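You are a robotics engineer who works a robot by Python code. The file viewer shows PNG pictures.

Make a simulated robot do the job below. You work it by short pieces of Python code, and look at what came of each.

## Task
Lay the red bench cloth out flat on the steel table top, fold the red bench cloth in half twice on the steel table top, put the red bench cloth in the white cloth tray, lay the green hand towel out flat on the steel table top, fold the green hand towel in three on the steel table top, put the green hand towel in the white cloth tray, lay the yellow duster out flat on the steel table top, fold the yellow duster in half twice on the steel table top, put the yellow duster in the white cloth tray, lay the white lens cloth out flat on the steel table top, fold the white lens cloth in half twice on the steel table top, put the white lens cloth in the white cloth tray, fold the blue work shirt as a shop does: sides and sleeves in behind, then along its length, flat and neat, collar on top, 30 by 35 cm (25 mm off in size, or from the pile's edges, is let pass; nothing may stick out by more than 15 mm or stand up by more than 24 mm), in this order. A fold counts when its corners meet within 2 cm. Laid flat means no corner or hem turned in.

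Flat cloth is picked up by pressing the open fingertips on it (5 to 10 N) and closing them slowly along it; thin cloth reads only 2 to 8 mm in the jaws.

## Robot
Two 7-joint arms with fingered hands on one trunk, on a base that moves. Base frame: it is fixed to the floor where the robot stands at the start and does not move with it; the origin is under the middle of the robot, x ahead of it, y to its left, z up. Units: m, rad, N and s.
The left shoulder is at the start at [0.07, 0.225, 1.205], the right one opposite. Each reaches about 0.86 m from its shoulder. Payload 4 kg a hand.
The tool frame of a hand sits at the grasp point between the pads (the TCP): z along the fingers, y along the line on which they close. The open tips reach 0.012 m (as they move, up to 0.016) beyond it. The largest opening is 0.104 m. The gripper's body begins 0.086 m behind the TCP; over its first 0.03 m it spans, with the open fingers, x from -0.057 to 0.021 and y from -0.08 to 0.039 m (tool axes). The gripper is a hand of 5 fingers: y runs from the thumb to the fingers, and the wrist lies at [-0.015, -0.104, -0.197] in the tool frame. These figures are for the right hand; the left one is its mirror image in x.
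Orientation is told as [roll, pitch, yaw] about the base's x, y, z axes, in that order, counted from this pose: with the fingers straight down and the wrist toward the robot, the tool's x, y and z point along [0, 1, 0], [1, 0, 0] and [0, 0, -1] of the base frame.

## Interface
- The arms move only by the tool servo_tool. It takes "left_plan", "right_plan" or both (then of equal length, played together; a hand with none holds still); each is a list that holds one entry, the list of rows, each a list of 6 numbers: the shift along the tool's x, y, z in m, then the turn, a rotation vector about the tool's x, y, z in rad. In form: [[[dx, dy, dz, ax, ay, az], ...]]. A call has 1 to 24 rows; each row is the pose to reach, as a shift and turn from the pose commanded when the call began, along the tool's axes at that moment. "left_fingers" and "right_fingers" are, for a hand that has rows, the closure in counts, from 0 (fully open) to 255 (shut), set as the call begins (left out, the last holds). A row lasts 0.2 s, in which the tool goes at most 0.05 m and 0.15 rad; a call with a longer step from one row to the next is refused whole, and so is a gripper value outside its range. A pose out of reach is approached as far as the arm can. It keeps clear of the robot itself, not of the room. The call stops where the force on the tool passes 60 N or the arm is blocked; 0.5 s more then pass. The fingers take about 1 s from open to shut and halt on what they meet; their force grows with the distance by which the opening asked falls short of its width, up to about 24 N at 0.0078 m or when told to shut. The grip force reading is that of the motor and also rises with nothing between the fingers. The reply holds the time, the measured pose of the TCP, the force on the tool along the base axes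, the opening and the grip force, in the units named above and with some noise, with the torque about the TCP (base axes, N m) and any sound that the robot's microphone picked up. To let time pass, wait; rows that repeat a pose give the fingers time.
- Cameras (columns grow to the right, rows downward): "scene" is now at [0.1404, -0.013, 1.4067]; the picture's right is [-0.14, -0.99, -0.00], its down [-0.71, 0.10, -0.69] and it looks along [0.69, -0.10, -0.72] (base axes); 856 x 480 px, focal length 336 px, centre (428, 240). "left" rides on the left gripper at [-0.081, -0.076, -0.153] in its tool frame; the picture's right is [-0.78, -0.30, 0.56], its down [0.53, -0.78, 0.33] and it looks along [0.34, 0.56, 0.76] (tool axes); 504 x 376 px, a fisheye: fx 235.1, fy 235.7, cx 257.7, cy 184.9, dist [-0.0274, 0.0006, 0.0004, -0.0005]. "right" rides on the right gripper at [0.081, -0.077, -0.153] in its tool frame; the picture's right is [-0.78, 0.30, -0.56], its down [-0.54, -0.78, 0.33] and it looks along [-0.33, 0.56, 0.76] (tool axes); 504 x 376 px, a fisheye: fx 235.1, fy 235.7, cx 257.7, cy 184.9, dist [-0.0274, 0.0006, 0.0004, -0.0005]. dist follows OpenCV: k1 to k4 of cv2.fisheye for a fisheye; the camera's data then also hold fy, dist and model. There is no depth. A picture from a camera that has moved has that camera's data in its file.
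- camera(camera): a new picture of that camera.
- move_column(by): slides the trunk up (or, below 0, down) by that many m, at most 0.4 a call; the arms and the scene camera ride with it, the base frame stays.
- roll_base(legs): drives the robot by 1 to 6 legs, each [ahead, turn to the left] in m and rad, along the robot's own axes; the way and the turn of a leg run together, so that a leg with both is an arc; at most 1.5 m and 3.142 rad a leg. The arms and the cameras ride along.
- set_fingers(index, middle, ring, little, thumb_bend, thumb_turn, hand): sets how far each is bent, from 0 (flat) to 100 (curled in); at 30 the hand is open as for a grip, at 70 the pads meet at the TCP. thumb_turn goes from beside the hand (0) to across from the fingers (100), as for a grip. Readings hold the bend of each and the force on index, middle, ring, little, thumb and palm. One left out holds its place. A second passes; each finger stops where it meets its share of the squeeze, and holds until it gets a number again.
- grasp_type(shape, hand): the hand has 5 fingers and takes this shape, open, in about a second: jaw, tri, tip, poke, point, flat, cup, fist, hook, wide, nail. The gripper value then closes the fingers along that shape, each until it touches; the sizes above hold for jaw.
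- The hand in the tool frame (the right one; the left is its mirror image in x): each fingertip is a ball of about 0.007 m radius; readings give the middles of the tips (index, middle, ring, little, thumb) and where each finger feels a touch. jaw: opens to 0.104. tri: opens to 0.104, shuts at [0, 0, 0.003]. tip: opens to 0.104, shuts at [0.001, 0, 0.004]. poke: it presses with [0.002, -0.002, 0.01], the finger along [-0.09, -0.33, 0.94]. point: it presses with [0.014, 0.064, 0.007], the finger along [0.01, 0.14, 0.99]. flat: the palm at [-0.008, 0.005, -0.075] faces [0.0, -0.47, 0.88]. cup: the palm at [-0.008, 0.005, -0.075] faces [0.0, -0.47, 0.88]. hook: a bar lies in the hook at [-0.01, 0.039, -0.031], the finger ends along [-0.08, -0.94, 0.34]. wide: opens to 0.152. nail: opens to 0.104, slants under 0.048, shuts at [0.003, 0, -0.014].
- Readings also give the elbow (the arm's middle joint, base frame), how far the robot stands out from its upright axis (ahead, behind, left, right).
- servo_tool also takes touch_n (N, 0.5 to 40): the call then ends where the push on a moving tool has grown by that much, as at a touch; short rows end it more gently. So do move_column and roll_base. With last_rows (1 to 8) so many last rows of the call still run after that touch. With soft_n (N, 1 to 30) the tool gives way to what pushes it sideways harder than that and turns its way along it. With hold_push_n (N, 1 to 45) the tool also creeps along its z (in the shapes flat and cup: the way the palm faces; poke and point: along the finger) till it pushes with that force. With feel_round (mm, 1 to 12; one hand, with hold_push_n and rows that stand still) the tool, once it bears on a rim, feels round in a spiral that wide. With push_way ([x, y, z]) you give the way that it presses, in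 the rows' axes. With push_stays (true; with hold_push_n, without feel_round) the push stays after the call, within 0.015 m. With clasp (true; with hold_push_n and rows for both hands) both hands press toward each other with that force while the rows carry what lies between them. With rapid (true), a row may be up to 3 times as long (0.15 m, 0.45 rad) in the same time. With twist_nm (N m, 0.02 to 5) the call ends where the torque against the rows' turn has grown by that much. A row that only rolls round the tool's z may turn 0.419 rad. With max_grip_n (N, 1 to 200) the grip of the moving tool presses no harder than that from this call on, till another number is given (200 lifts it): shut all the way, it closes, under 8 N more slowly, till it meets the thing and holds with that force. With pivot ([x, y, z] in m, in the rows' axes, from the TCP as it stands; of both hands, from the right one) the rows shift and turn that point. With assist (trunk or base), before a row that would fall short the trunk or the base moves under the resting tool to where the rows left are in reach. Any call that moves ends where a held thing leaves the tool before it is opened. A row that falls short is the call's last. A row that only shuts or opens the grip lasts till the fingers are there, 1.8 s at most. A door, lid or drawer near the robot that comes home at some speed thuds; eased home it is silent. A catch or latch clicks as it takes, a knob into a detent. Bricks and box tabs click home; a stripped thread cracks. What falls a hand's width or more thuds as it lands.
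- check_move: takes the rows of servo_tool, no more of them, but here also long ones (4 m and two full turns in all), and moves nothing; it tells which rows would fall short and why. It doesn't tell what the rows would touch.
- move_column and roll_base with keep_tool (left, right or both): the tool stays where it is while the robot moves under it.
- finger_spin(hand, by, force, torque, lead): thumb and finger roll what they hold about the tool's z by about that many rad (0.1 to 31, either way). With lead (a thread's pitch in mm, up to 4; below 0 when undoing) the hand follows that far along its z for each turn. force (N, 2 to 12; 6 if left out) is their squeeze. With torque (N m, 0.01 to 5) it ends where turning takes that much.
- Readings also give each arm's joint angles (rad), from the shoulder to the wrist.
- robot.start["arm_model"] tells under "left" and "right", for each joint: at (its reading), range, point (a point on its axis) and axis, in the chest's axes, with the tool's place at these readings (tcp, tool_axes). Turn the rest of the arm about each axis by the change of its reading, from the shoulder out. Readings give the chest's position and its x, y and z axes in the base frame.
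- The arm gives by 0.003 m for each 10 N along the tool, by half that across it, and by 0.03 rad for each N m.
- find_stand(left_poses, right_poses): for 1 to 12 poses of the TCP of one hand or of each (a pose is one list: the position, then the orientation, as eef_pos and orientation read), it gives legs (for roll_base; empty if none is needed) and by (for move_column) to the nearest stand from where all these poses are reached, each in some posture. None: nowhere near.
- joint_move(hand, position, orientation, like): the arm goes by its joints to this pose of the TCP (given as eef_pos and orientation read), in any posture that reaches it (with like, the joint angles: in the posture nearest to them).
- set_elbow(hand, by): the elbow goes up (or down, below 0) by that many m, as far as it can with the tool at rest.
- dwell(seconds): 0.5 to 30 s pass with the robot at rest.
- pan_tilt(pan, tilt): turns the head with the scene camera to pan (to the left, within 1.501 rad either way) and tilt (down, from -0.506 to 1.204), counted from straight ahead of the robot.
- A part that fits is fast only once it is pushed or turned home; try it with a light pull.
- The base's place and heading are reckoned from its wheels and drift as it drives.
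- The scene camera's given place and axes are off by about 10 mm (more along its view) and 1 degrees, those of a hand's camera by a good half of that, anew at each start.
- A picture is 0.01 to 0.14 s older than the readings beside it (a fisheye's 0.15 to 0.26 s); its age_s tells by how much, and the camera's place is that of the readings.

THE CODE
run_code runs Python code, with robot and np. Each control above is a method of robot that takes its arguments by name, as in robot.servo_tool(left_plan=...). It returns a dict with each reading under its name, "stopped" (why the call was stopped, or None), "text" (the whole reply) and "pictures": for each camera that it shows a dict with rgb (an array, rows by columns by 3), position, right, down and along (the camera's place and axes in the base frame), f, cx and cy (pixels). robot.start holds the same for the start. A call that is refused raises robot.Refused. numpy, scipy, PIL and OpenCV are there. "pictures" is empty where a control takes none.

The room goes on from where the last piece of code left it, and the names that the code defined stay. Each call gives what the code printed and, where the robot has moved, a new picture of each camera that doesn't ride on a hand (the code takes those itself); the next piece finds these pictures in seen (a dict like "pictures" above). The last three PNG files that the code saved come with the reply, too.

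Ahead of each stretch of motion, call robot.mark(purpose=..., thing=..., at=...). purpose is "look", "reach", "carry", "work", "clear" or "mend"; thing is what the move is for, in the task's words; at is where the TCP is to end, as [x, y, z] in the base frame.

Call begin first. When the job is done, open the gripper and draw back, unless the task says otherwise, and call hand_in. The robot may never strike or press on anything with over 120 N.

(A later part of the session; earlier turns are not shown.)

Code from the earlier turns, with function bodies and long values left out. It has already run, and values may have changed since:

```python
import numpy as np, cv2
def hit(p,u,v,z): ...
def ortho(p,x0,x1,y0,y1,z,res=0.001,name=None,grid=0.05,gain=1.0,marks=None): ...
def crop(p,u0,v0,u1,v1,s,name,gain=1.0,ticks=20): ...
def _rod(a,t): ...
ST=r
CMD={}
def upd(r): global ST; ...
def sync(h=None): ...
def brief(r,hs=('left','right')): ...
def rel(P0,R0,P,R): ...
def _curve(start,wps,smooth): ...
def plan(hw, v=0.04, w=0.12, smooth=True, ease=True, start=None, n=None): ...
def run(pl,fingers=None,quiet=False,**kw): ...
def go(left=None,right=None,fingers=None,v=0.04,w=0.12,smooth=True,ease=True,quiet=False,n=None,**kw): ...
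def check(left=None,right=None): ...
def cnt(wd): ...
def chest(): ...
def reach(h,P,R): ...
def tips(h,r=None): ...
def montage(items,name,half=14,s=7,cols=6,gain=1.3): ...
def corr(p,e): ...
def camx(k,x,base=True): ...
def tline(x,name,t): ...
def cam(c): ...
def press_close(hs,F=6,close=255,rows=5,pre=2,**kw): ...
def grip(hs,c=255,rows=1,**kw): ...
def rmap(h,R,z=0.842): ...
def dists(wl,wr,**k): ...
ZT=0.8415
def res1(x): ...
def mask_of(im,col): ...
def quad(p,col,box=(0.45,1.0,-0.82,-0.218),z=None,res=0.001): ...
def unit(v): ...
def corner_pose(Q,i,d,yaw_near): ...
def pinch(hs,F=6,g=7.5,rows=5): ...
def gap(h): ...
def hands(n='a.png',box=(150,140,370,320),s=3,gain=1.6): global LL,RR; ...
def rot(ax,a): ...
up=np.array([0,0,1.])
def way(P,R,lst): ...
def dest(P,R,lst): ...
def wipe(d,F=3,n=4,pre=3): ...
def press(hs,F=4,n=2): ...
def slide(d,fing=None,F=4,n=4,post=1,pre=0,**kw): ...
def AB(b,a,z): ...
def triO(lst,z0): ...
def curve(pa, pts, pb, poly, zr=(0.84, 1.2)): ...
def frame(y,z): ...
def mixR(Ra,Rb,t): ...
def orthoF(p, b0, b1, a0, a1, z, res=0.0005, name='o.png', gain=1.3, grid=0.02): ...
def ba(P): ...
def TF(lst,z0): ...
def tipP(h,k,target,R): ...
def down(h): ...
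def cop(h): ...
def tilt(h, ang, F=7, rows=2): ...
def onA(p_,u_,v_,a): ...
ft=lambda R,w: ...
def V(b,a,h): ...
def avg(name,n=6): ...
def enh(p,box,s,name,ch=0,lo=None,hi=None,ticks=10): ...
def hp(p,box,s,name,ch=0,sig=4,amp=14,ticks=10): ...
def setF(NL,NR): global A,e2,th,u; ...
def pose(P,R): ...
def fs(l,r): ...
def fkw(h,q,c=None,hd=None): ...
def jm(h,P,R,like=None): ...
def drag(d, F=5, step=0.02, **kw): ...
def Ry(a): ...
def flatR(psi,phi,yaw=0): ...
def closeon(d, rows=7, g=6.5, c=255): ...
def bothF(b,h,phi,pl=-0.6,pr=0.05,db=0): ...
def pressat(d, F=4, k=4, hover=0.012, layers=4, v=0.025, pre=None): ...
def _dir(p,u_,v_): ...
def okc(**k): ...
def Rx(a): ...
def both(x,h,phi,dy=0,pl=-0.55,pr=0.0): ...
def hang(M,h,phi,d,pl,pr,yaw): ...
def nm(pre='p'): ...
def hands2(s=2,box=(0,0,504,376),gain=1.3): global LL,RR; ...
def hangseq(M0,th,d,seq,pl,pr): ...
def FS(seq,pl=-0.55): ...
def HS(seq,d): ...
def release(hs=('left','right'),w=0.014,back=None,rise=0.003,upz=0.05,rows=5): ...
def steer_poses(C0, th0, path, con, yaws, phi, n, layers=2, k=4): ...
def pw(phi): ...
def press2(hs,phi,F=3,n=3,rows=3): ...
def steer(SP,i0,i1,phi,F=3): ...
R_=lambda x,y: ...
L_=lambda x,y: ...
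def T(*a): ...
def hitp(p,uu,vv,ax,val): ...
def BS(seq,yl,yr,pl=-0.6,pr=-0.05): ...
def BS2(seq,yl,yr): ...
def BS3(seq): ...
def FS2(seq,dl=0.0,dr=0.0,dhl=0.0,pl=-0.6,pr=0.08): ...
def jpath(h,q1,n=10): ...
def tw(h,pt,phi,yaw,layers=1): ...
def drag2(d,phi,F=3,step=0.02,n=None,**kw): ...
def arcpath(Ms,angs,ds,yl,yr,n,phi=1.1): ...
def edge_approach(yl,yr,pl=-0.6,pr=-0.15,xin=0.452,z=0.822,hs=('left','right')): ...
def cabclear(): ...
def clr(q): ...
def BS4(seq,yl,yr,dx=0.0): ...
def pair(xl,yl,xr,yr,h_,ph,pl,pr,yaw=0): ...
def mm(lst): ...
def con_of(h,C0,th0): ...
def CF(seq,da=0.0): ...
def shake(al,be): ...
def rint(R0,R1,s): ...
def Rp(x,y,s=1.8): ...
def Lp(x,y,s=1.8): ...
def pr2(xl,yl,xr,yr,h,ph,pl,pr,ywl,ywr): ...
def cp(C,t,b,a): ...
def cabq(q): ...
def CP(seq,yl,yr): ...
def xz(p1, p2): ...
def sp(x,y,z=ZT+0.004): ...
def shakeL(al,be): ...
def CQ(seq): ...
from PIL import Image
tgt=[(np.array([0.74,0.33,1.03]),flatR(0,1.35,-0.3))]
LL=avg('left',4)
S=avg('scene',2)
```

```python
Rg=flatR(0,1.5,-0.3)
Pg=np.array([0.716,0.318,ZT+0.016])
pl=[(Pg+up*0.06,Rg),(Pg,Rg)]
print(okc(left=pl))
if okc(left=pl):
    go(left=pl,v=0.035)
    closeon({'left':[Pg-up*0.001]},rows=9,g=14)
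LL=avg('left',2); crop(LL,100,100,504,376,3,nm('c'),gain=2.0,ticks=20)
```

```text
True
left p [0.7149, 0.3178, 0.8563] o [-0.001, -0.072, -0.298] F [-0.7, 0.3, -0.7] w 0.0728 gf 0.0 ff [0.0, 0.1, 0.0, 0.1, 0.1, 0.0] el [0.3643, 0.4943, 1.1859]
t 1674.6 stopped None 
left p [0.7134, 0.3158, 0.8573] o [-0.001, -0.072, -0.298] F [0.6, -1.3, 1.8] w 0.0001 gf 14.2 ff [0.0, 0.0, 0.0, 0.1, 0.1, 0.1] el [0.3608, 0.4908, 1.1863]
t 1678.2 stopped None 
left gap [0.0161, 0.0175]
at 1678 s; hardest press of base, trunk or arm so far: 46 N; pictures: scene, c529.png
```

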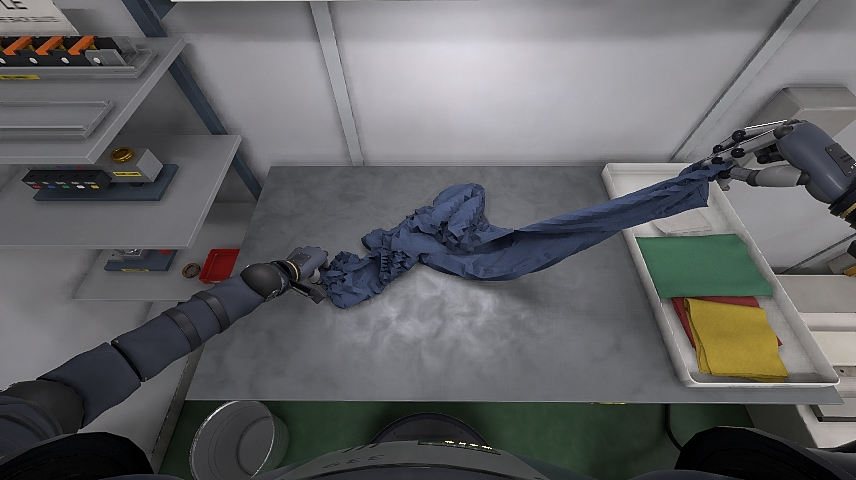

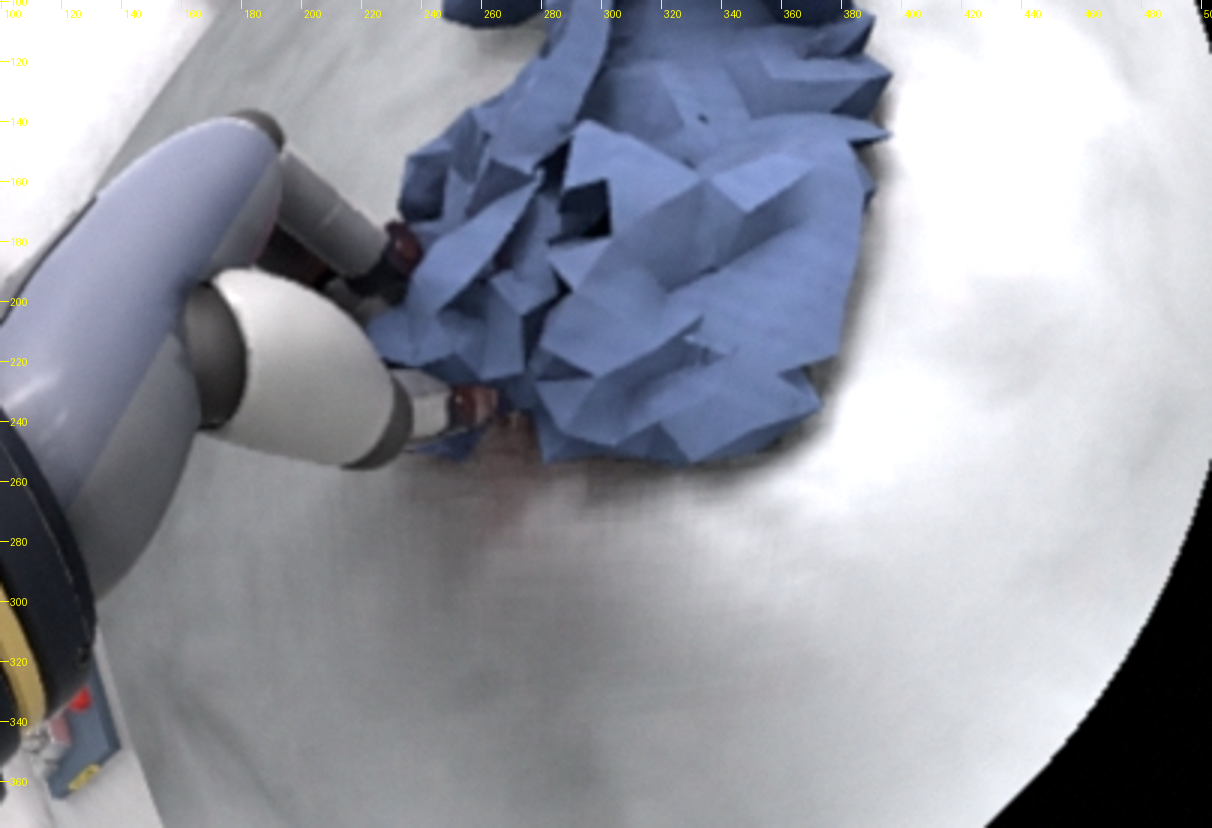

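```python
robot.mark(purpose='work',thing='blue work shirt',at=[0.68,0.44,1.3])
pl=[(np.array([0.71,0.34,1.0]),flatR(0,1.3,-0.3)),(np.array([0.69,0.44,1.28]),flatR(-0.2,0.8,-0.35))]
print(okc(left=pl))
if okc(left=pl):
    go(left=pl,v=0.04)
print(gap('left'),gap('right'))
S=avg('scene',3); crop(S,0,0,856,480,2,nm('c'),gain=1.8,ticks=40)
```

```text
True
left p [0.692, 0.4378, 1.2773] o [-0.197, -0.767, -0.349] F [0.6, 0.0, -1.9] w 0.0001 gf 14.1 ff [0.1, 0.0, 0.0, 0.1, 0.0, 0.0] el [0.2079, 0.5967, 1.3812]
t 1681.9 stopped None 
[0.0147, 0.0165] [0.0142, 0.0122]
at 1684 s; hardest press of base, trunk or arm so far: 46 N; pictures: scene, c530.png
```

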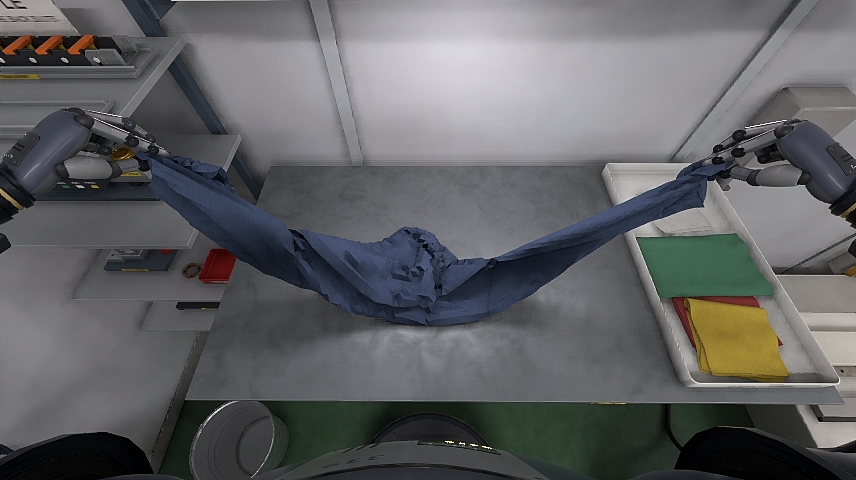

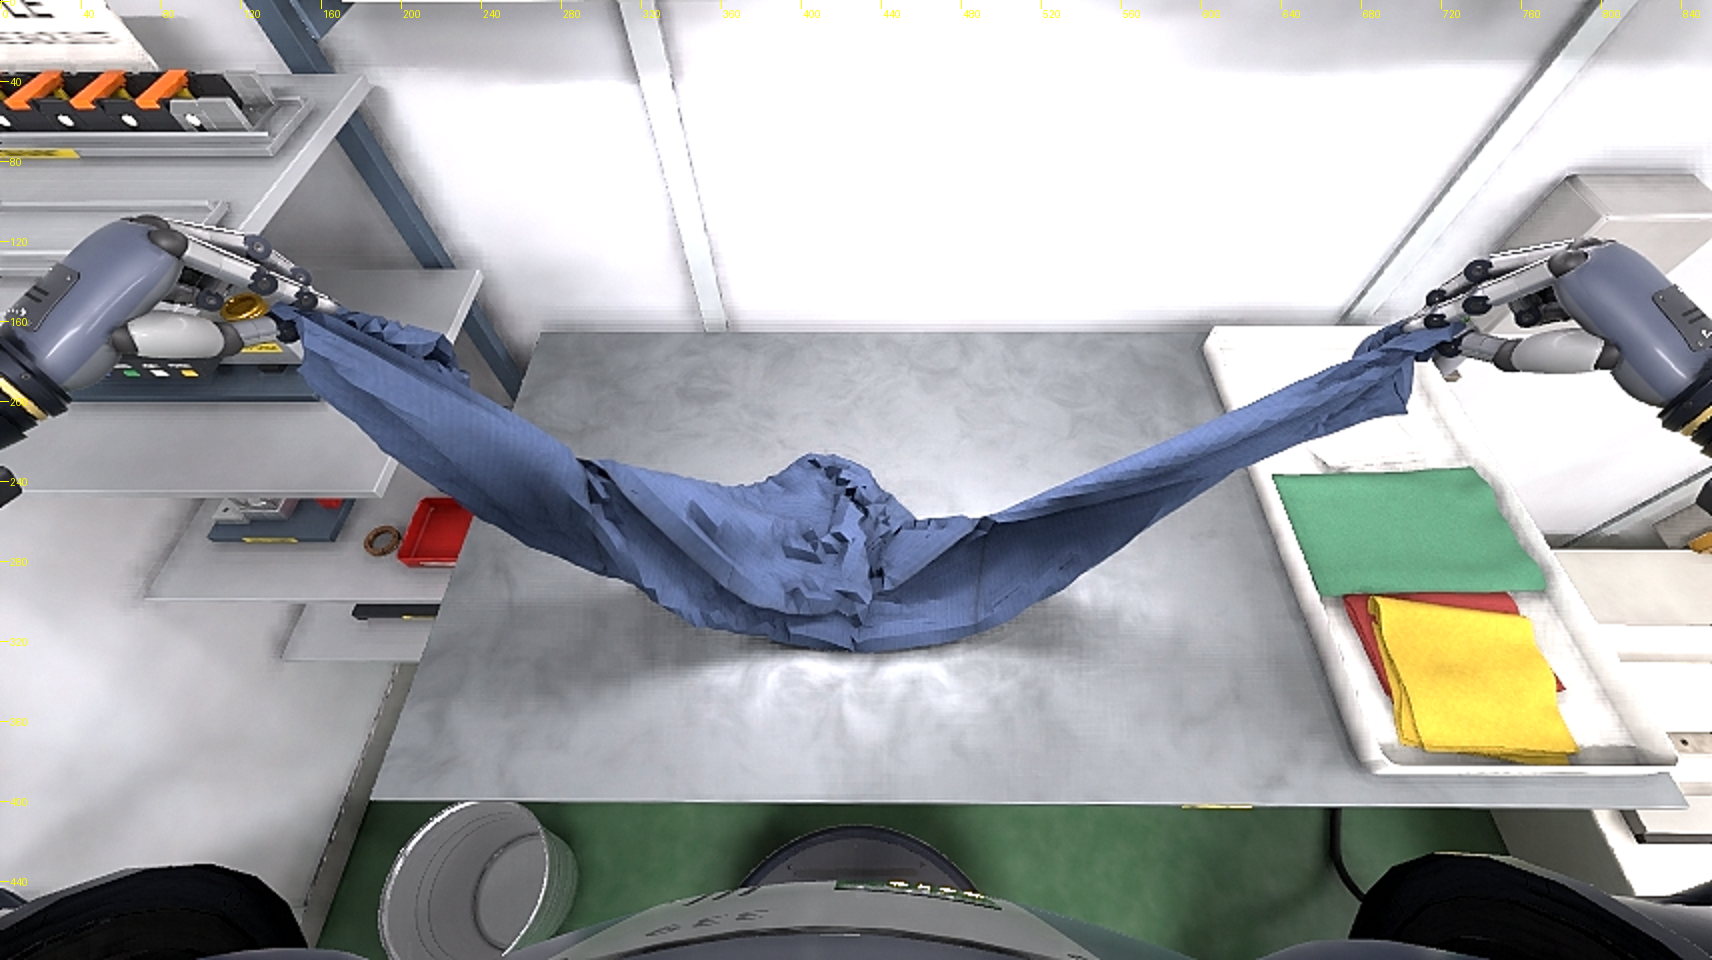

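```python
yc=0.055
def TH(x,d,z,psi,phi,yaw): return (np.array([x,yc+d/2,z]),flatR(-psi,phi,-yaw)),(np.array([x+0.02,yc-d/2,z]),flatR(psi,phi,yaw))
for a in [(0.64,1.05,1.55,0.2,0.6,0.35),(0.62,1.15,1.72,0.2,0.4,0.3),(0.6,1.25,1.8,0.2,0.3,0.2),(0.6,1.25,1.8,0.2,0.1,0.0),(0.58,1.35,1.8,0.2,0.1,0.0),(0.58,1.35,1.8,0.2,0.0,-0.3)]:
    l,r=TH(*a); print(a,okc(left=[l],right=[r]))
```

```text
(0.64, 1.05, 1.55, 0.2, 0.6, 0.35) True
(0.62, 1.15, 1.72, 0.2, 0.4, 0.3) True
(0.6, 1.25, 1.8, 0.2, 0.3, 0.2) True
(0.6, 1.25, 1.8, 0.2, 0.1, 0.0) True
(0.58, 1.35, 1.8, 0.2, 0.1, 0.0) True
(0.58, 1.35, 1.8, 0.2, 0.0, -0.3) True
at 1690 s; hardest press of base, trunk or arm so far: 46 N; pictures: scene
```

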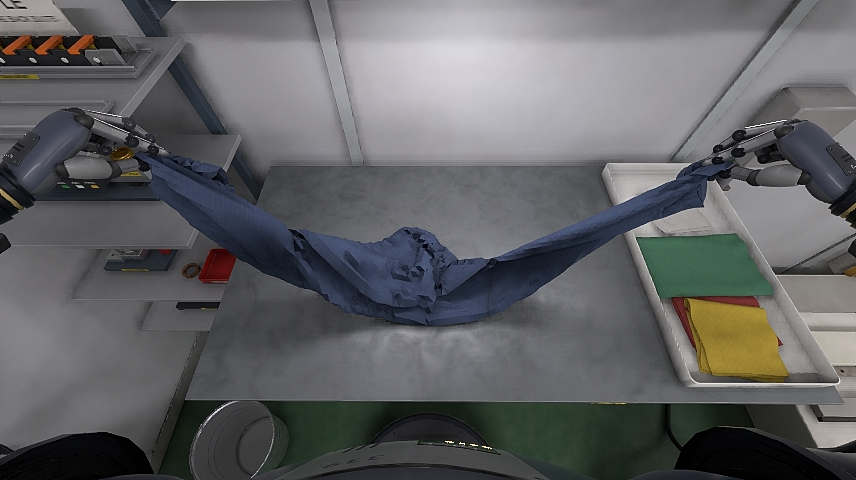

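```python
robot.mark(purpose='work',thing='blue work shirt',at=[0.63,0.58,1.68])
a=[TH(0.66,0.92,1.45,0.2,0.7,0.35),TH(0.63,1.04,1.68,0.2,0.45,0.3)]
l=[x[0] for x in a]; r=[x[1] for x in a]
if okc(left=l,right=r): go(left=l,right=r,v=0.035)
print(gap('left'),gap('right'))
upd(robot.pan_tilt(pan=0.0,tilt=0.72))
S=avg('scene',3); crop(S,0,0,856,480,2,nm('c'),gain=1.8,ticks=40)
hands2(s=1.8,gain=1.6)
```

```text
left p [0.6342, 0.5756, 1.6781] o [-0.211, -1.122, -0.291] F [0.1, -1.2, -1.3] w 0.0001 gf 14.1 ff [0.1, 0.1, 0.0, 0.1, 0.0, 0.0] el [0.2686, 0.6057, 1.4197]
right p [0.6503, -0.4628, 1.6801] o [0.197, -1.12, 0.3] F [-0.4, 0.4, -2.1] w 0.0002 gf 13.8 ff [0.1, 0.0, 0.0, 0.0, 0.0, 0.1] el [0.3004, -0.503, 1.4069]
t 1693.9 stopped None 
[0.0147, 0.0165] [0.0142, 0.0125]
at 1696 s; hardest press of base, trunk or arm so far: 46 N; pictures: scene, c531.png, h532.png
```

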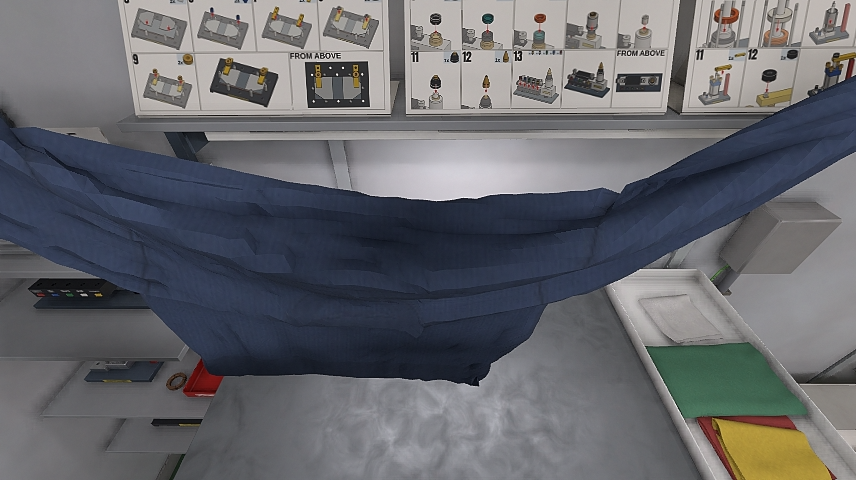

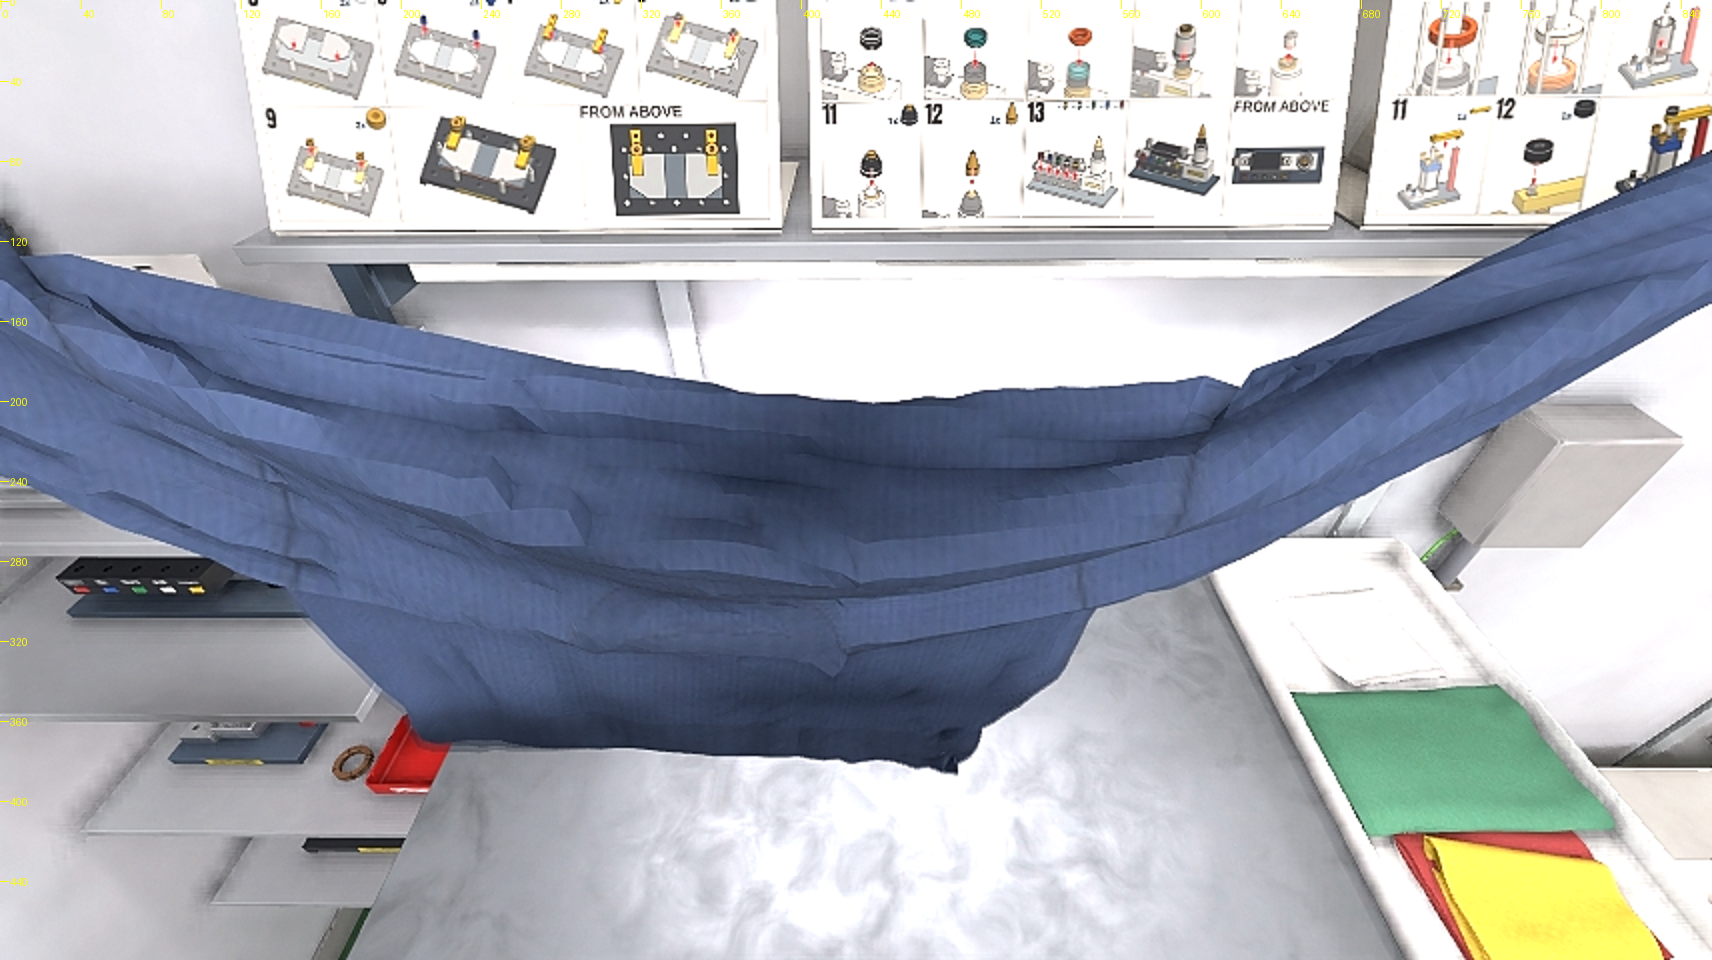

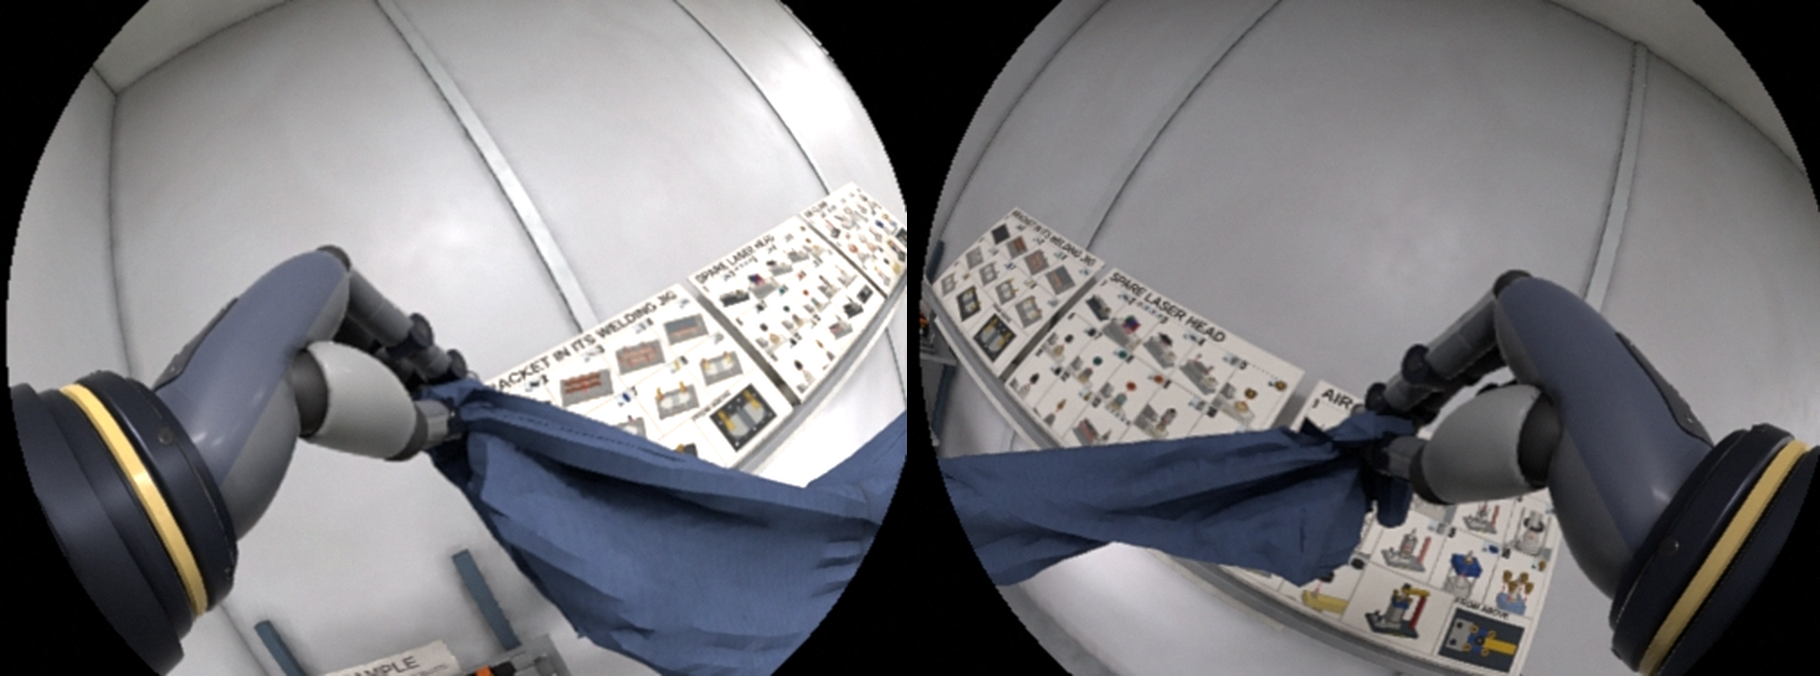

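```python
S=avg('scene',10)
def enh(p,u0,v0,u1,v1,s,name,sig=12,k=4.0):
    import cv2
    a=np.asarray(p.get('f32',p['rgb']),float)[v0:v1,u0:u1]
    g=a.mean(2); b=cv2.GaussianBlur(g,(0,0),sig)
    o=np.clip(128+k*128*(g-b)/(b+8),0,255).astype(np.uint8)
    Image.fromarray(o).resize(((u1-u0)*s,(v1-v0)*s),Image.BICUBIC).save(name)
crop(S,140,180,620,400,4,nm('c'),gain=3.0,ticks=20)
enh(S,140,180,620,400,4,nm('e'),sig=6,k=5)
```

```text
at 1696 s; hardest press of base, trunk or arm so far: 46 N; pictures: c533.png, e534.png
```

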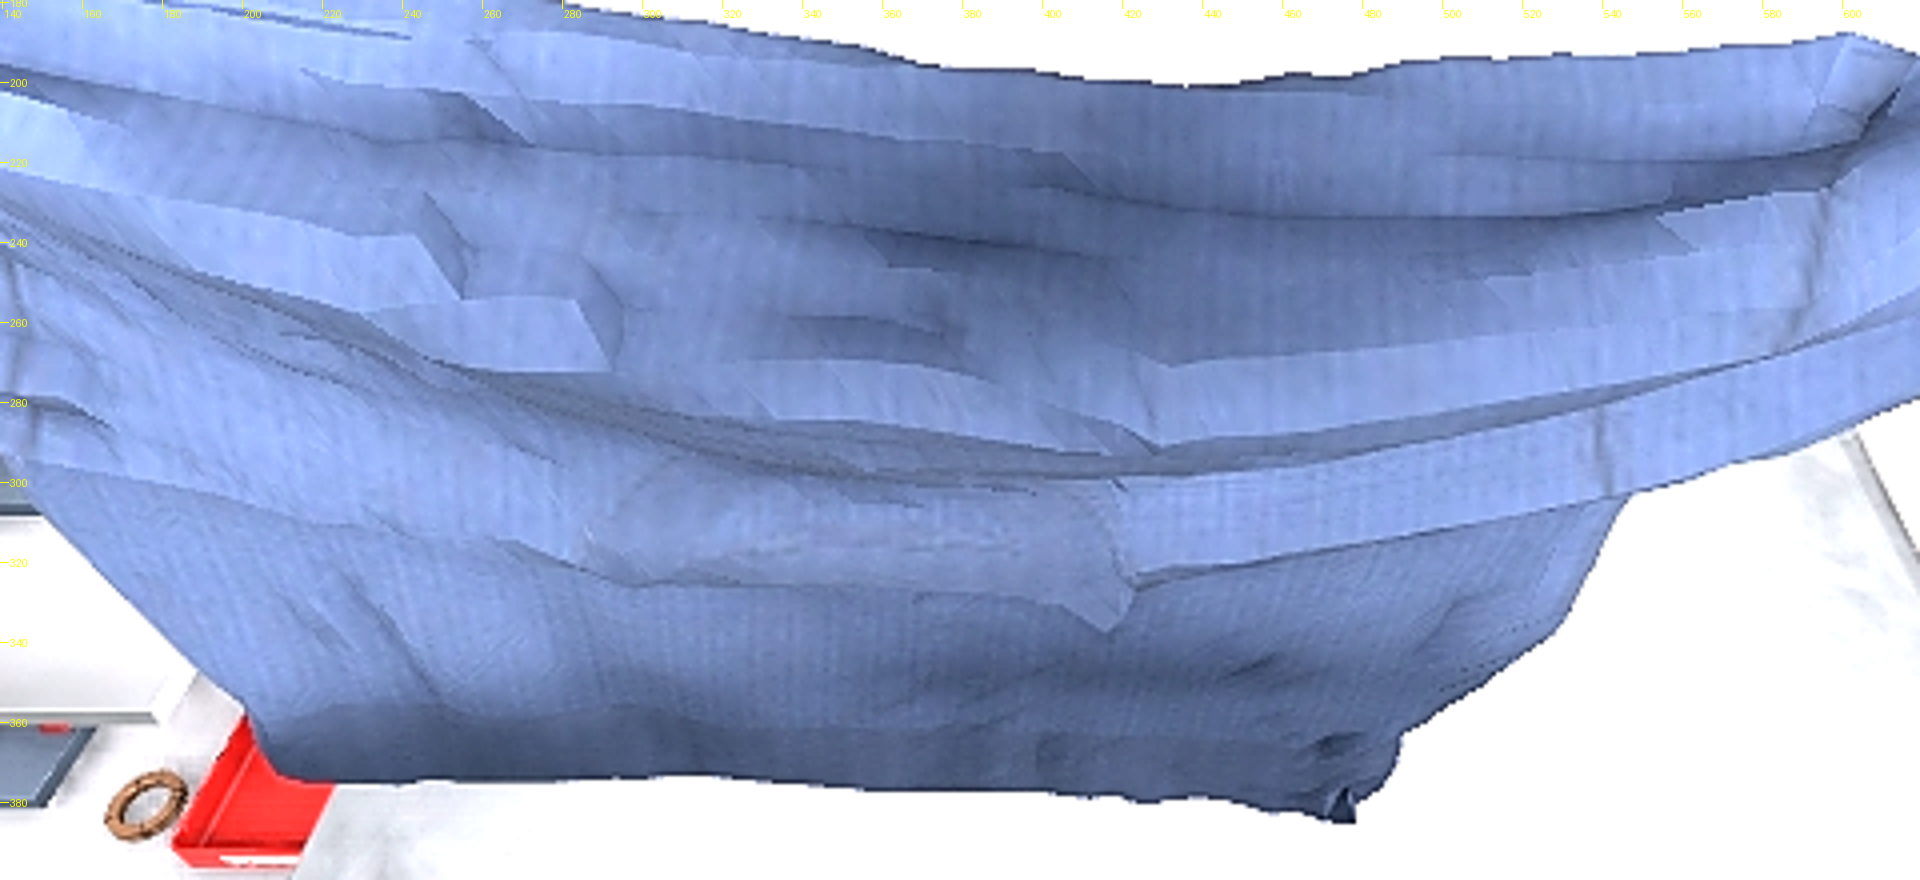

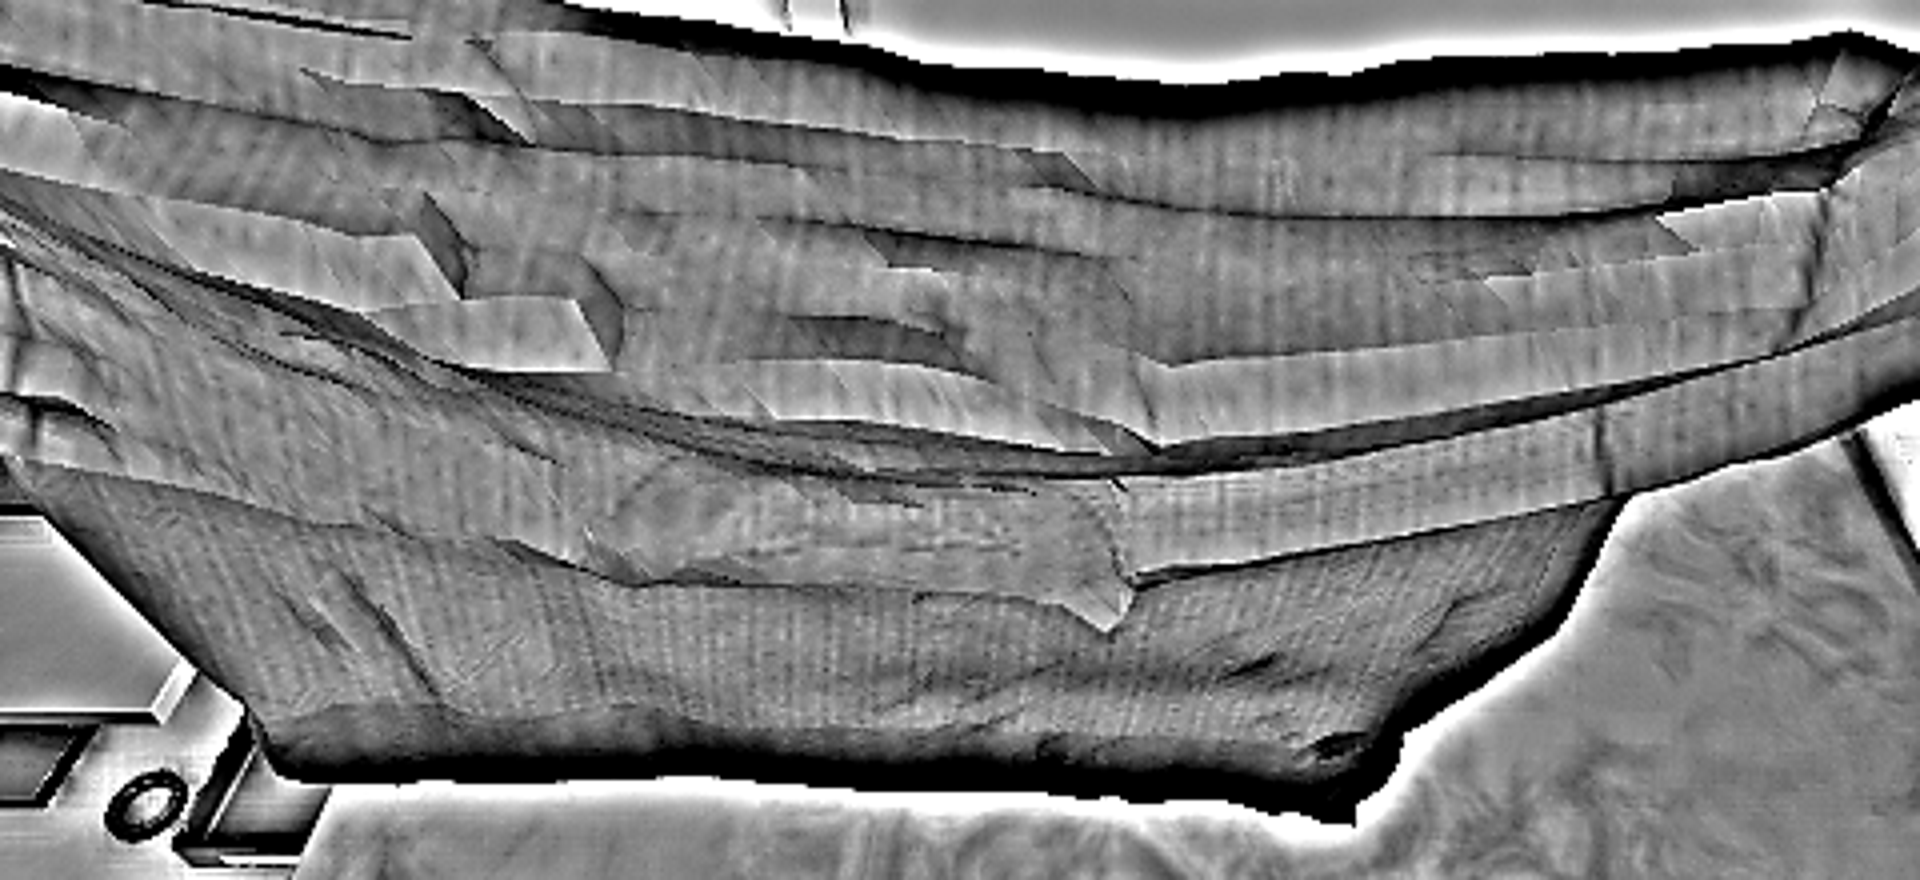

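```python
for n_,uv,x in [('hemL',(208,373),0.655),('hemR',(485,378),0.655),('pitR',(605,190),0.65),('pitL',(25,128),0.645),('shL',(143,292),0.62),('shR',(541,303),0.62),('neckL',(288,320),0.62),('neckR',(422,325),0.62),('topmid',(430,200),0.65)]:
    print(n_,np.round(hitp(S,uv[0],uv[1],0,x),3))
print(S['position'])
```

```text
hemL [0.655 0.458 1.048]
hemR [ 0.655 -0.044  1.053]
pitR [ 0.65  -0.121  1.446]
pitL [0.645 0.415 1.51 ]
shL [0.62  0.401 1.315]
shR [ 0.62  -0.081  1.307]
neckL [0.62  0.237 1.263]
neckR [0.62  0.062 1.258]
topmid [0.65  0.052 1.433]
[0.3614 0.044  1.6273]
at 1696 s; hardest press of base, trunk or arm so far: 46 N; pictures: none, as the robot has not moved
```

```python
robot.mark(purpose='work',thing='blue work shirt',at=[0.76,0.15,1.34])
l=[(np.array([0.72,0.52,1.46]),flatR(-0.2,0.6,-0.35)),(np.array([0.75,0.36,1.40]),flatR(-0.1,0.7,-0.4)),(np.array([0.76,0.17,1.34]),flatR(0,0.7,-0.45))]
r=[(np.array([0.73,-0.48,1.43]),flatR(0.2,0.65,0.3)),(np.array([0.72,-0.44,1.14]),flatR(0.2,0.9,0.35)),(np.array([0.68,-0.38,0.90]),flatR(0.1,1.0,0.45))]
ok=okc(left=l,right=r); print(ok)
if ok:
    go(left=l,right=r,v=0.03)
    print(cabclear())
    upd(robot.pan_tilt(pan=0.0,tilt=0.95))
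    S=avg('scene',4); crop(S,128,40,728,440,3,nm('c'),gain=2.2,ticks=20)
    hands2(s=1.8,gain=1.7)
```

```text
True
left p [0.7619, 0.1687, 1.339] o [-0.011, -0.874, -0.446] F [0.0, 0.0, -1.2] w 0.0001 gf 13.9 ff [0.1, 0.0, 0.0, 0.0, 0.0, 0.1] el [0.4084, 0.2811, 1.1221]
right p [0.6787, -0.3779, 0.9024] o [0.104, -0.573, 0.442] F [-0.2, 0.0, 0.6] w 0.0002 gf 13.6 ff [0.0, 0.0, 0.1, 0.0, 0.0, 0.1] el [0.2805, -0.3847, 1.1732]
t 1707.0 stopped None 
0.268
at 1708 s; hardest press of base, trunk or arm so far: 46 N; pictures: scene, c535.png, h536.png
```

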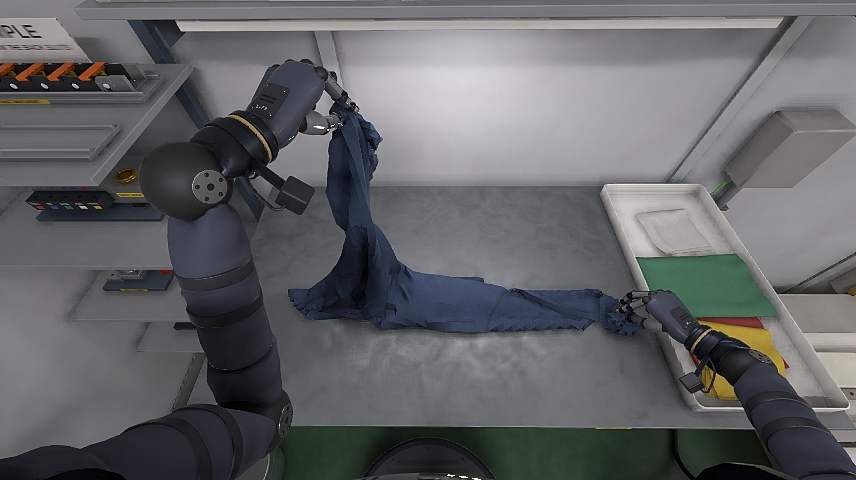

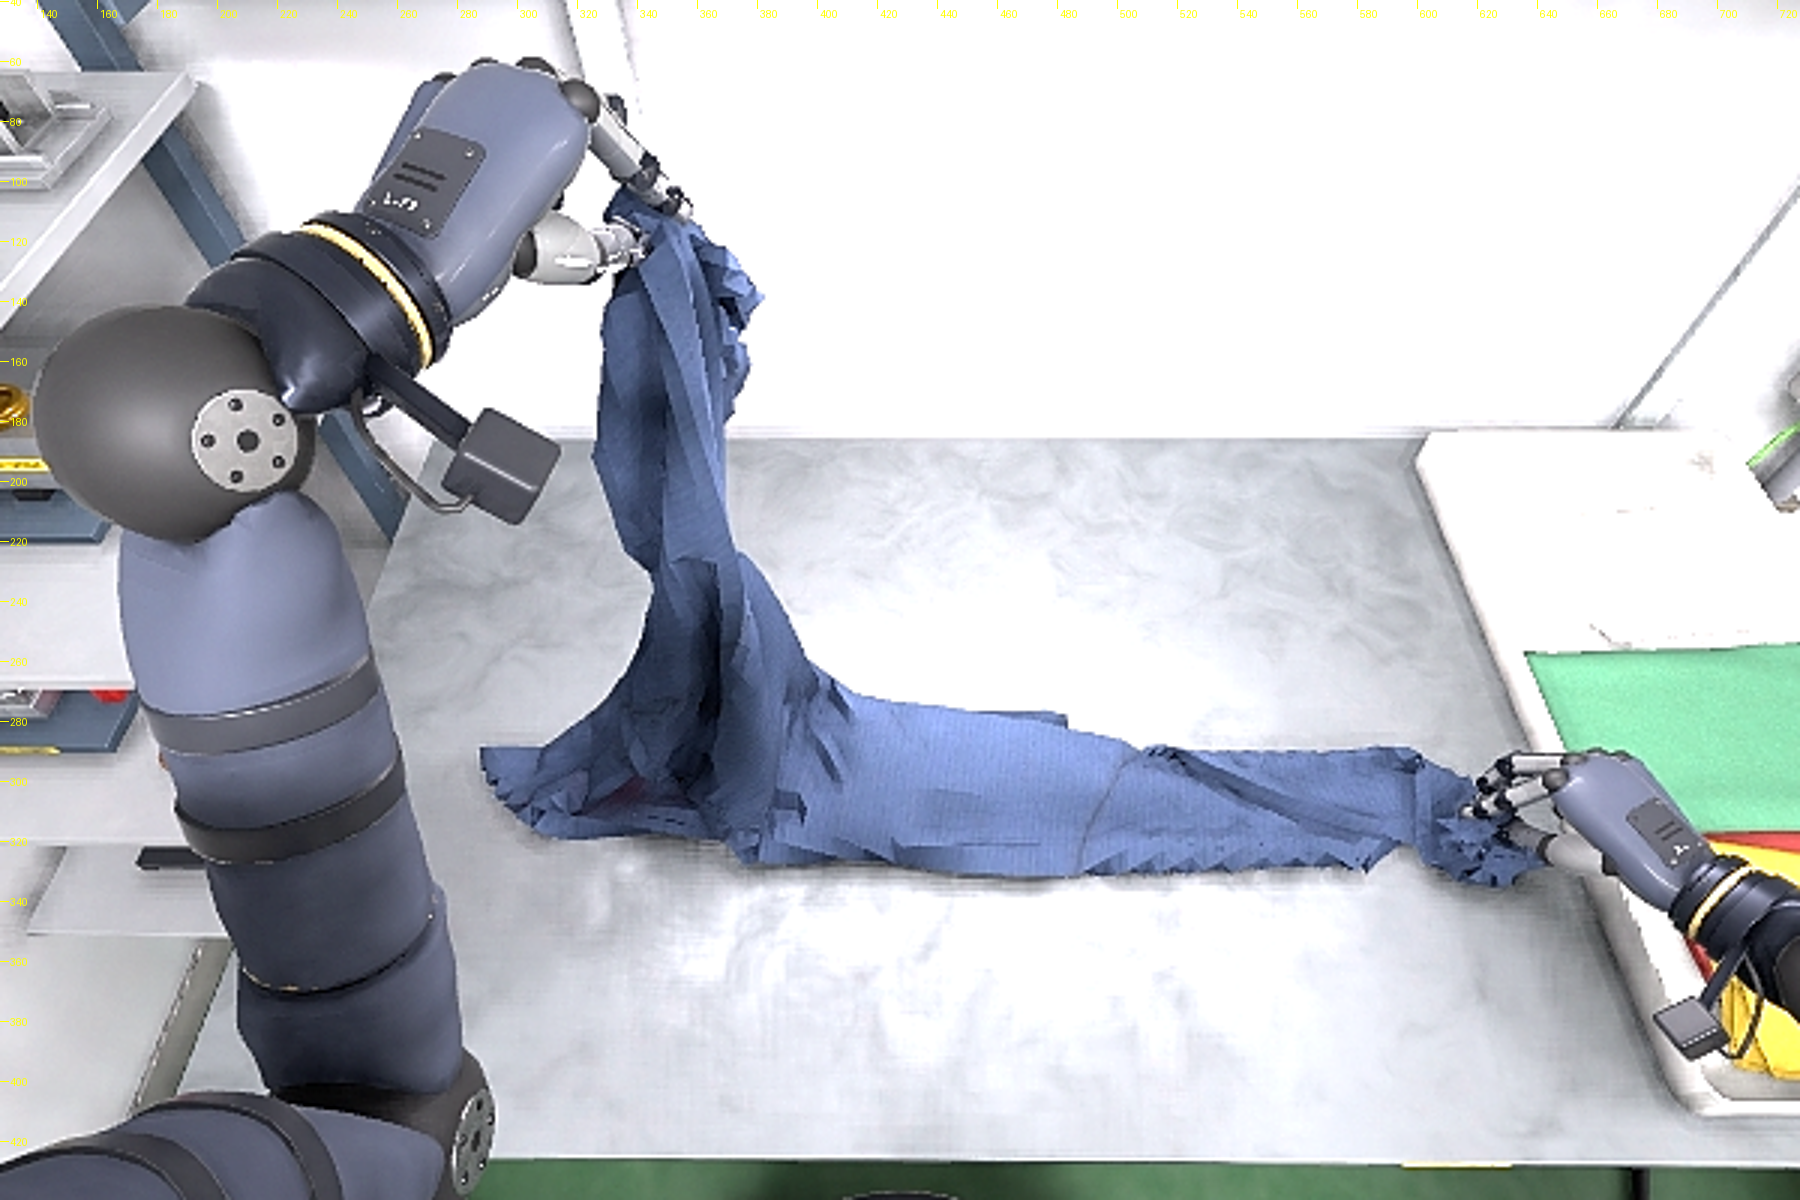

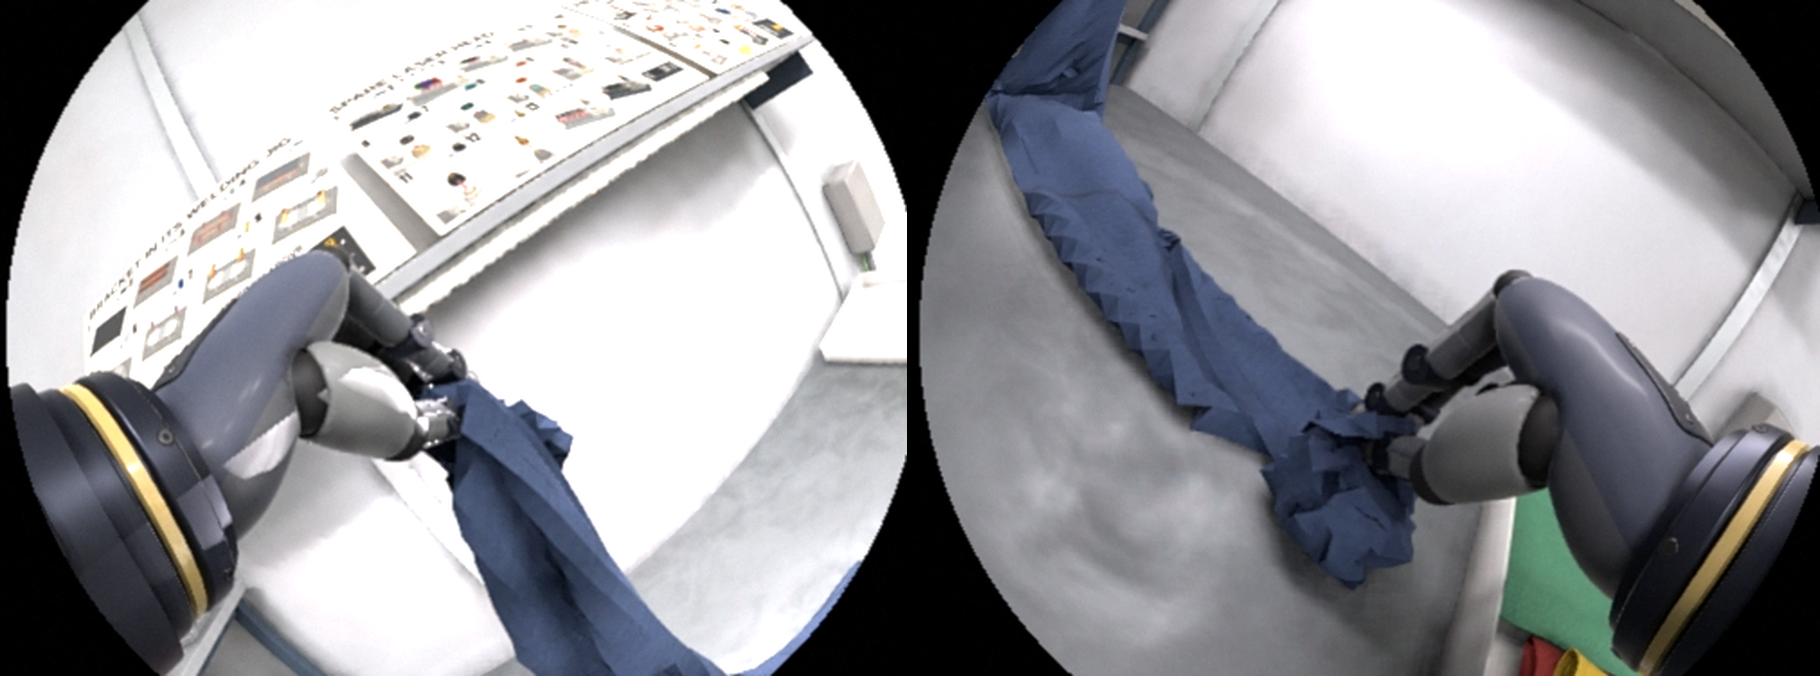

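```python
robot.mark(purpose='reach',thing='blue work shirt',at=[0.64,0.0,1.08])
release(hs=('right',),w=0.05,rise=0.01,rows=4)
P0,R0=CMD['right']
r=[(P0+np.array([-0.015,-0.01,0.07]),R0),(np.array([0.64,-0.18,1.06]),rint(R0,shake(0.9,0.45),0.6)),(np.array([0.64,0.0,1.08]),shake(0.9,0.45))]
ok=okc(right=r); print(ok)
if ok:
    go(right=r,v=0.04,fingers={'right':cnt(0.05)})
    S=avg('scene',6); crop(S,270,180,470,340,8,nm('c'),gain=2.8,ticks=20)
    RR=avg('right',4); crop(RR,0,0,504,376,3,nm('c'),gain=2.4,ticks=20)
```

```text
[[0.0651, 0.0655]]
True
right p [0.6399, 0.0019, 1.0803] o [1.121, -0.003, -0.663] F [-0.7, -0.2, 0.0] w 0.0508 gf 0.1 ff [0.0, 0.0, 0.0, 0.0, 0.2, 0.0] el [0.1886, -0.2522, 1.1268]
t 1713.6 stopped None
at 1715 s; hardest press of base, trunk or arm so far: 46 N; pictures: scene, c537.png, c538.png
```

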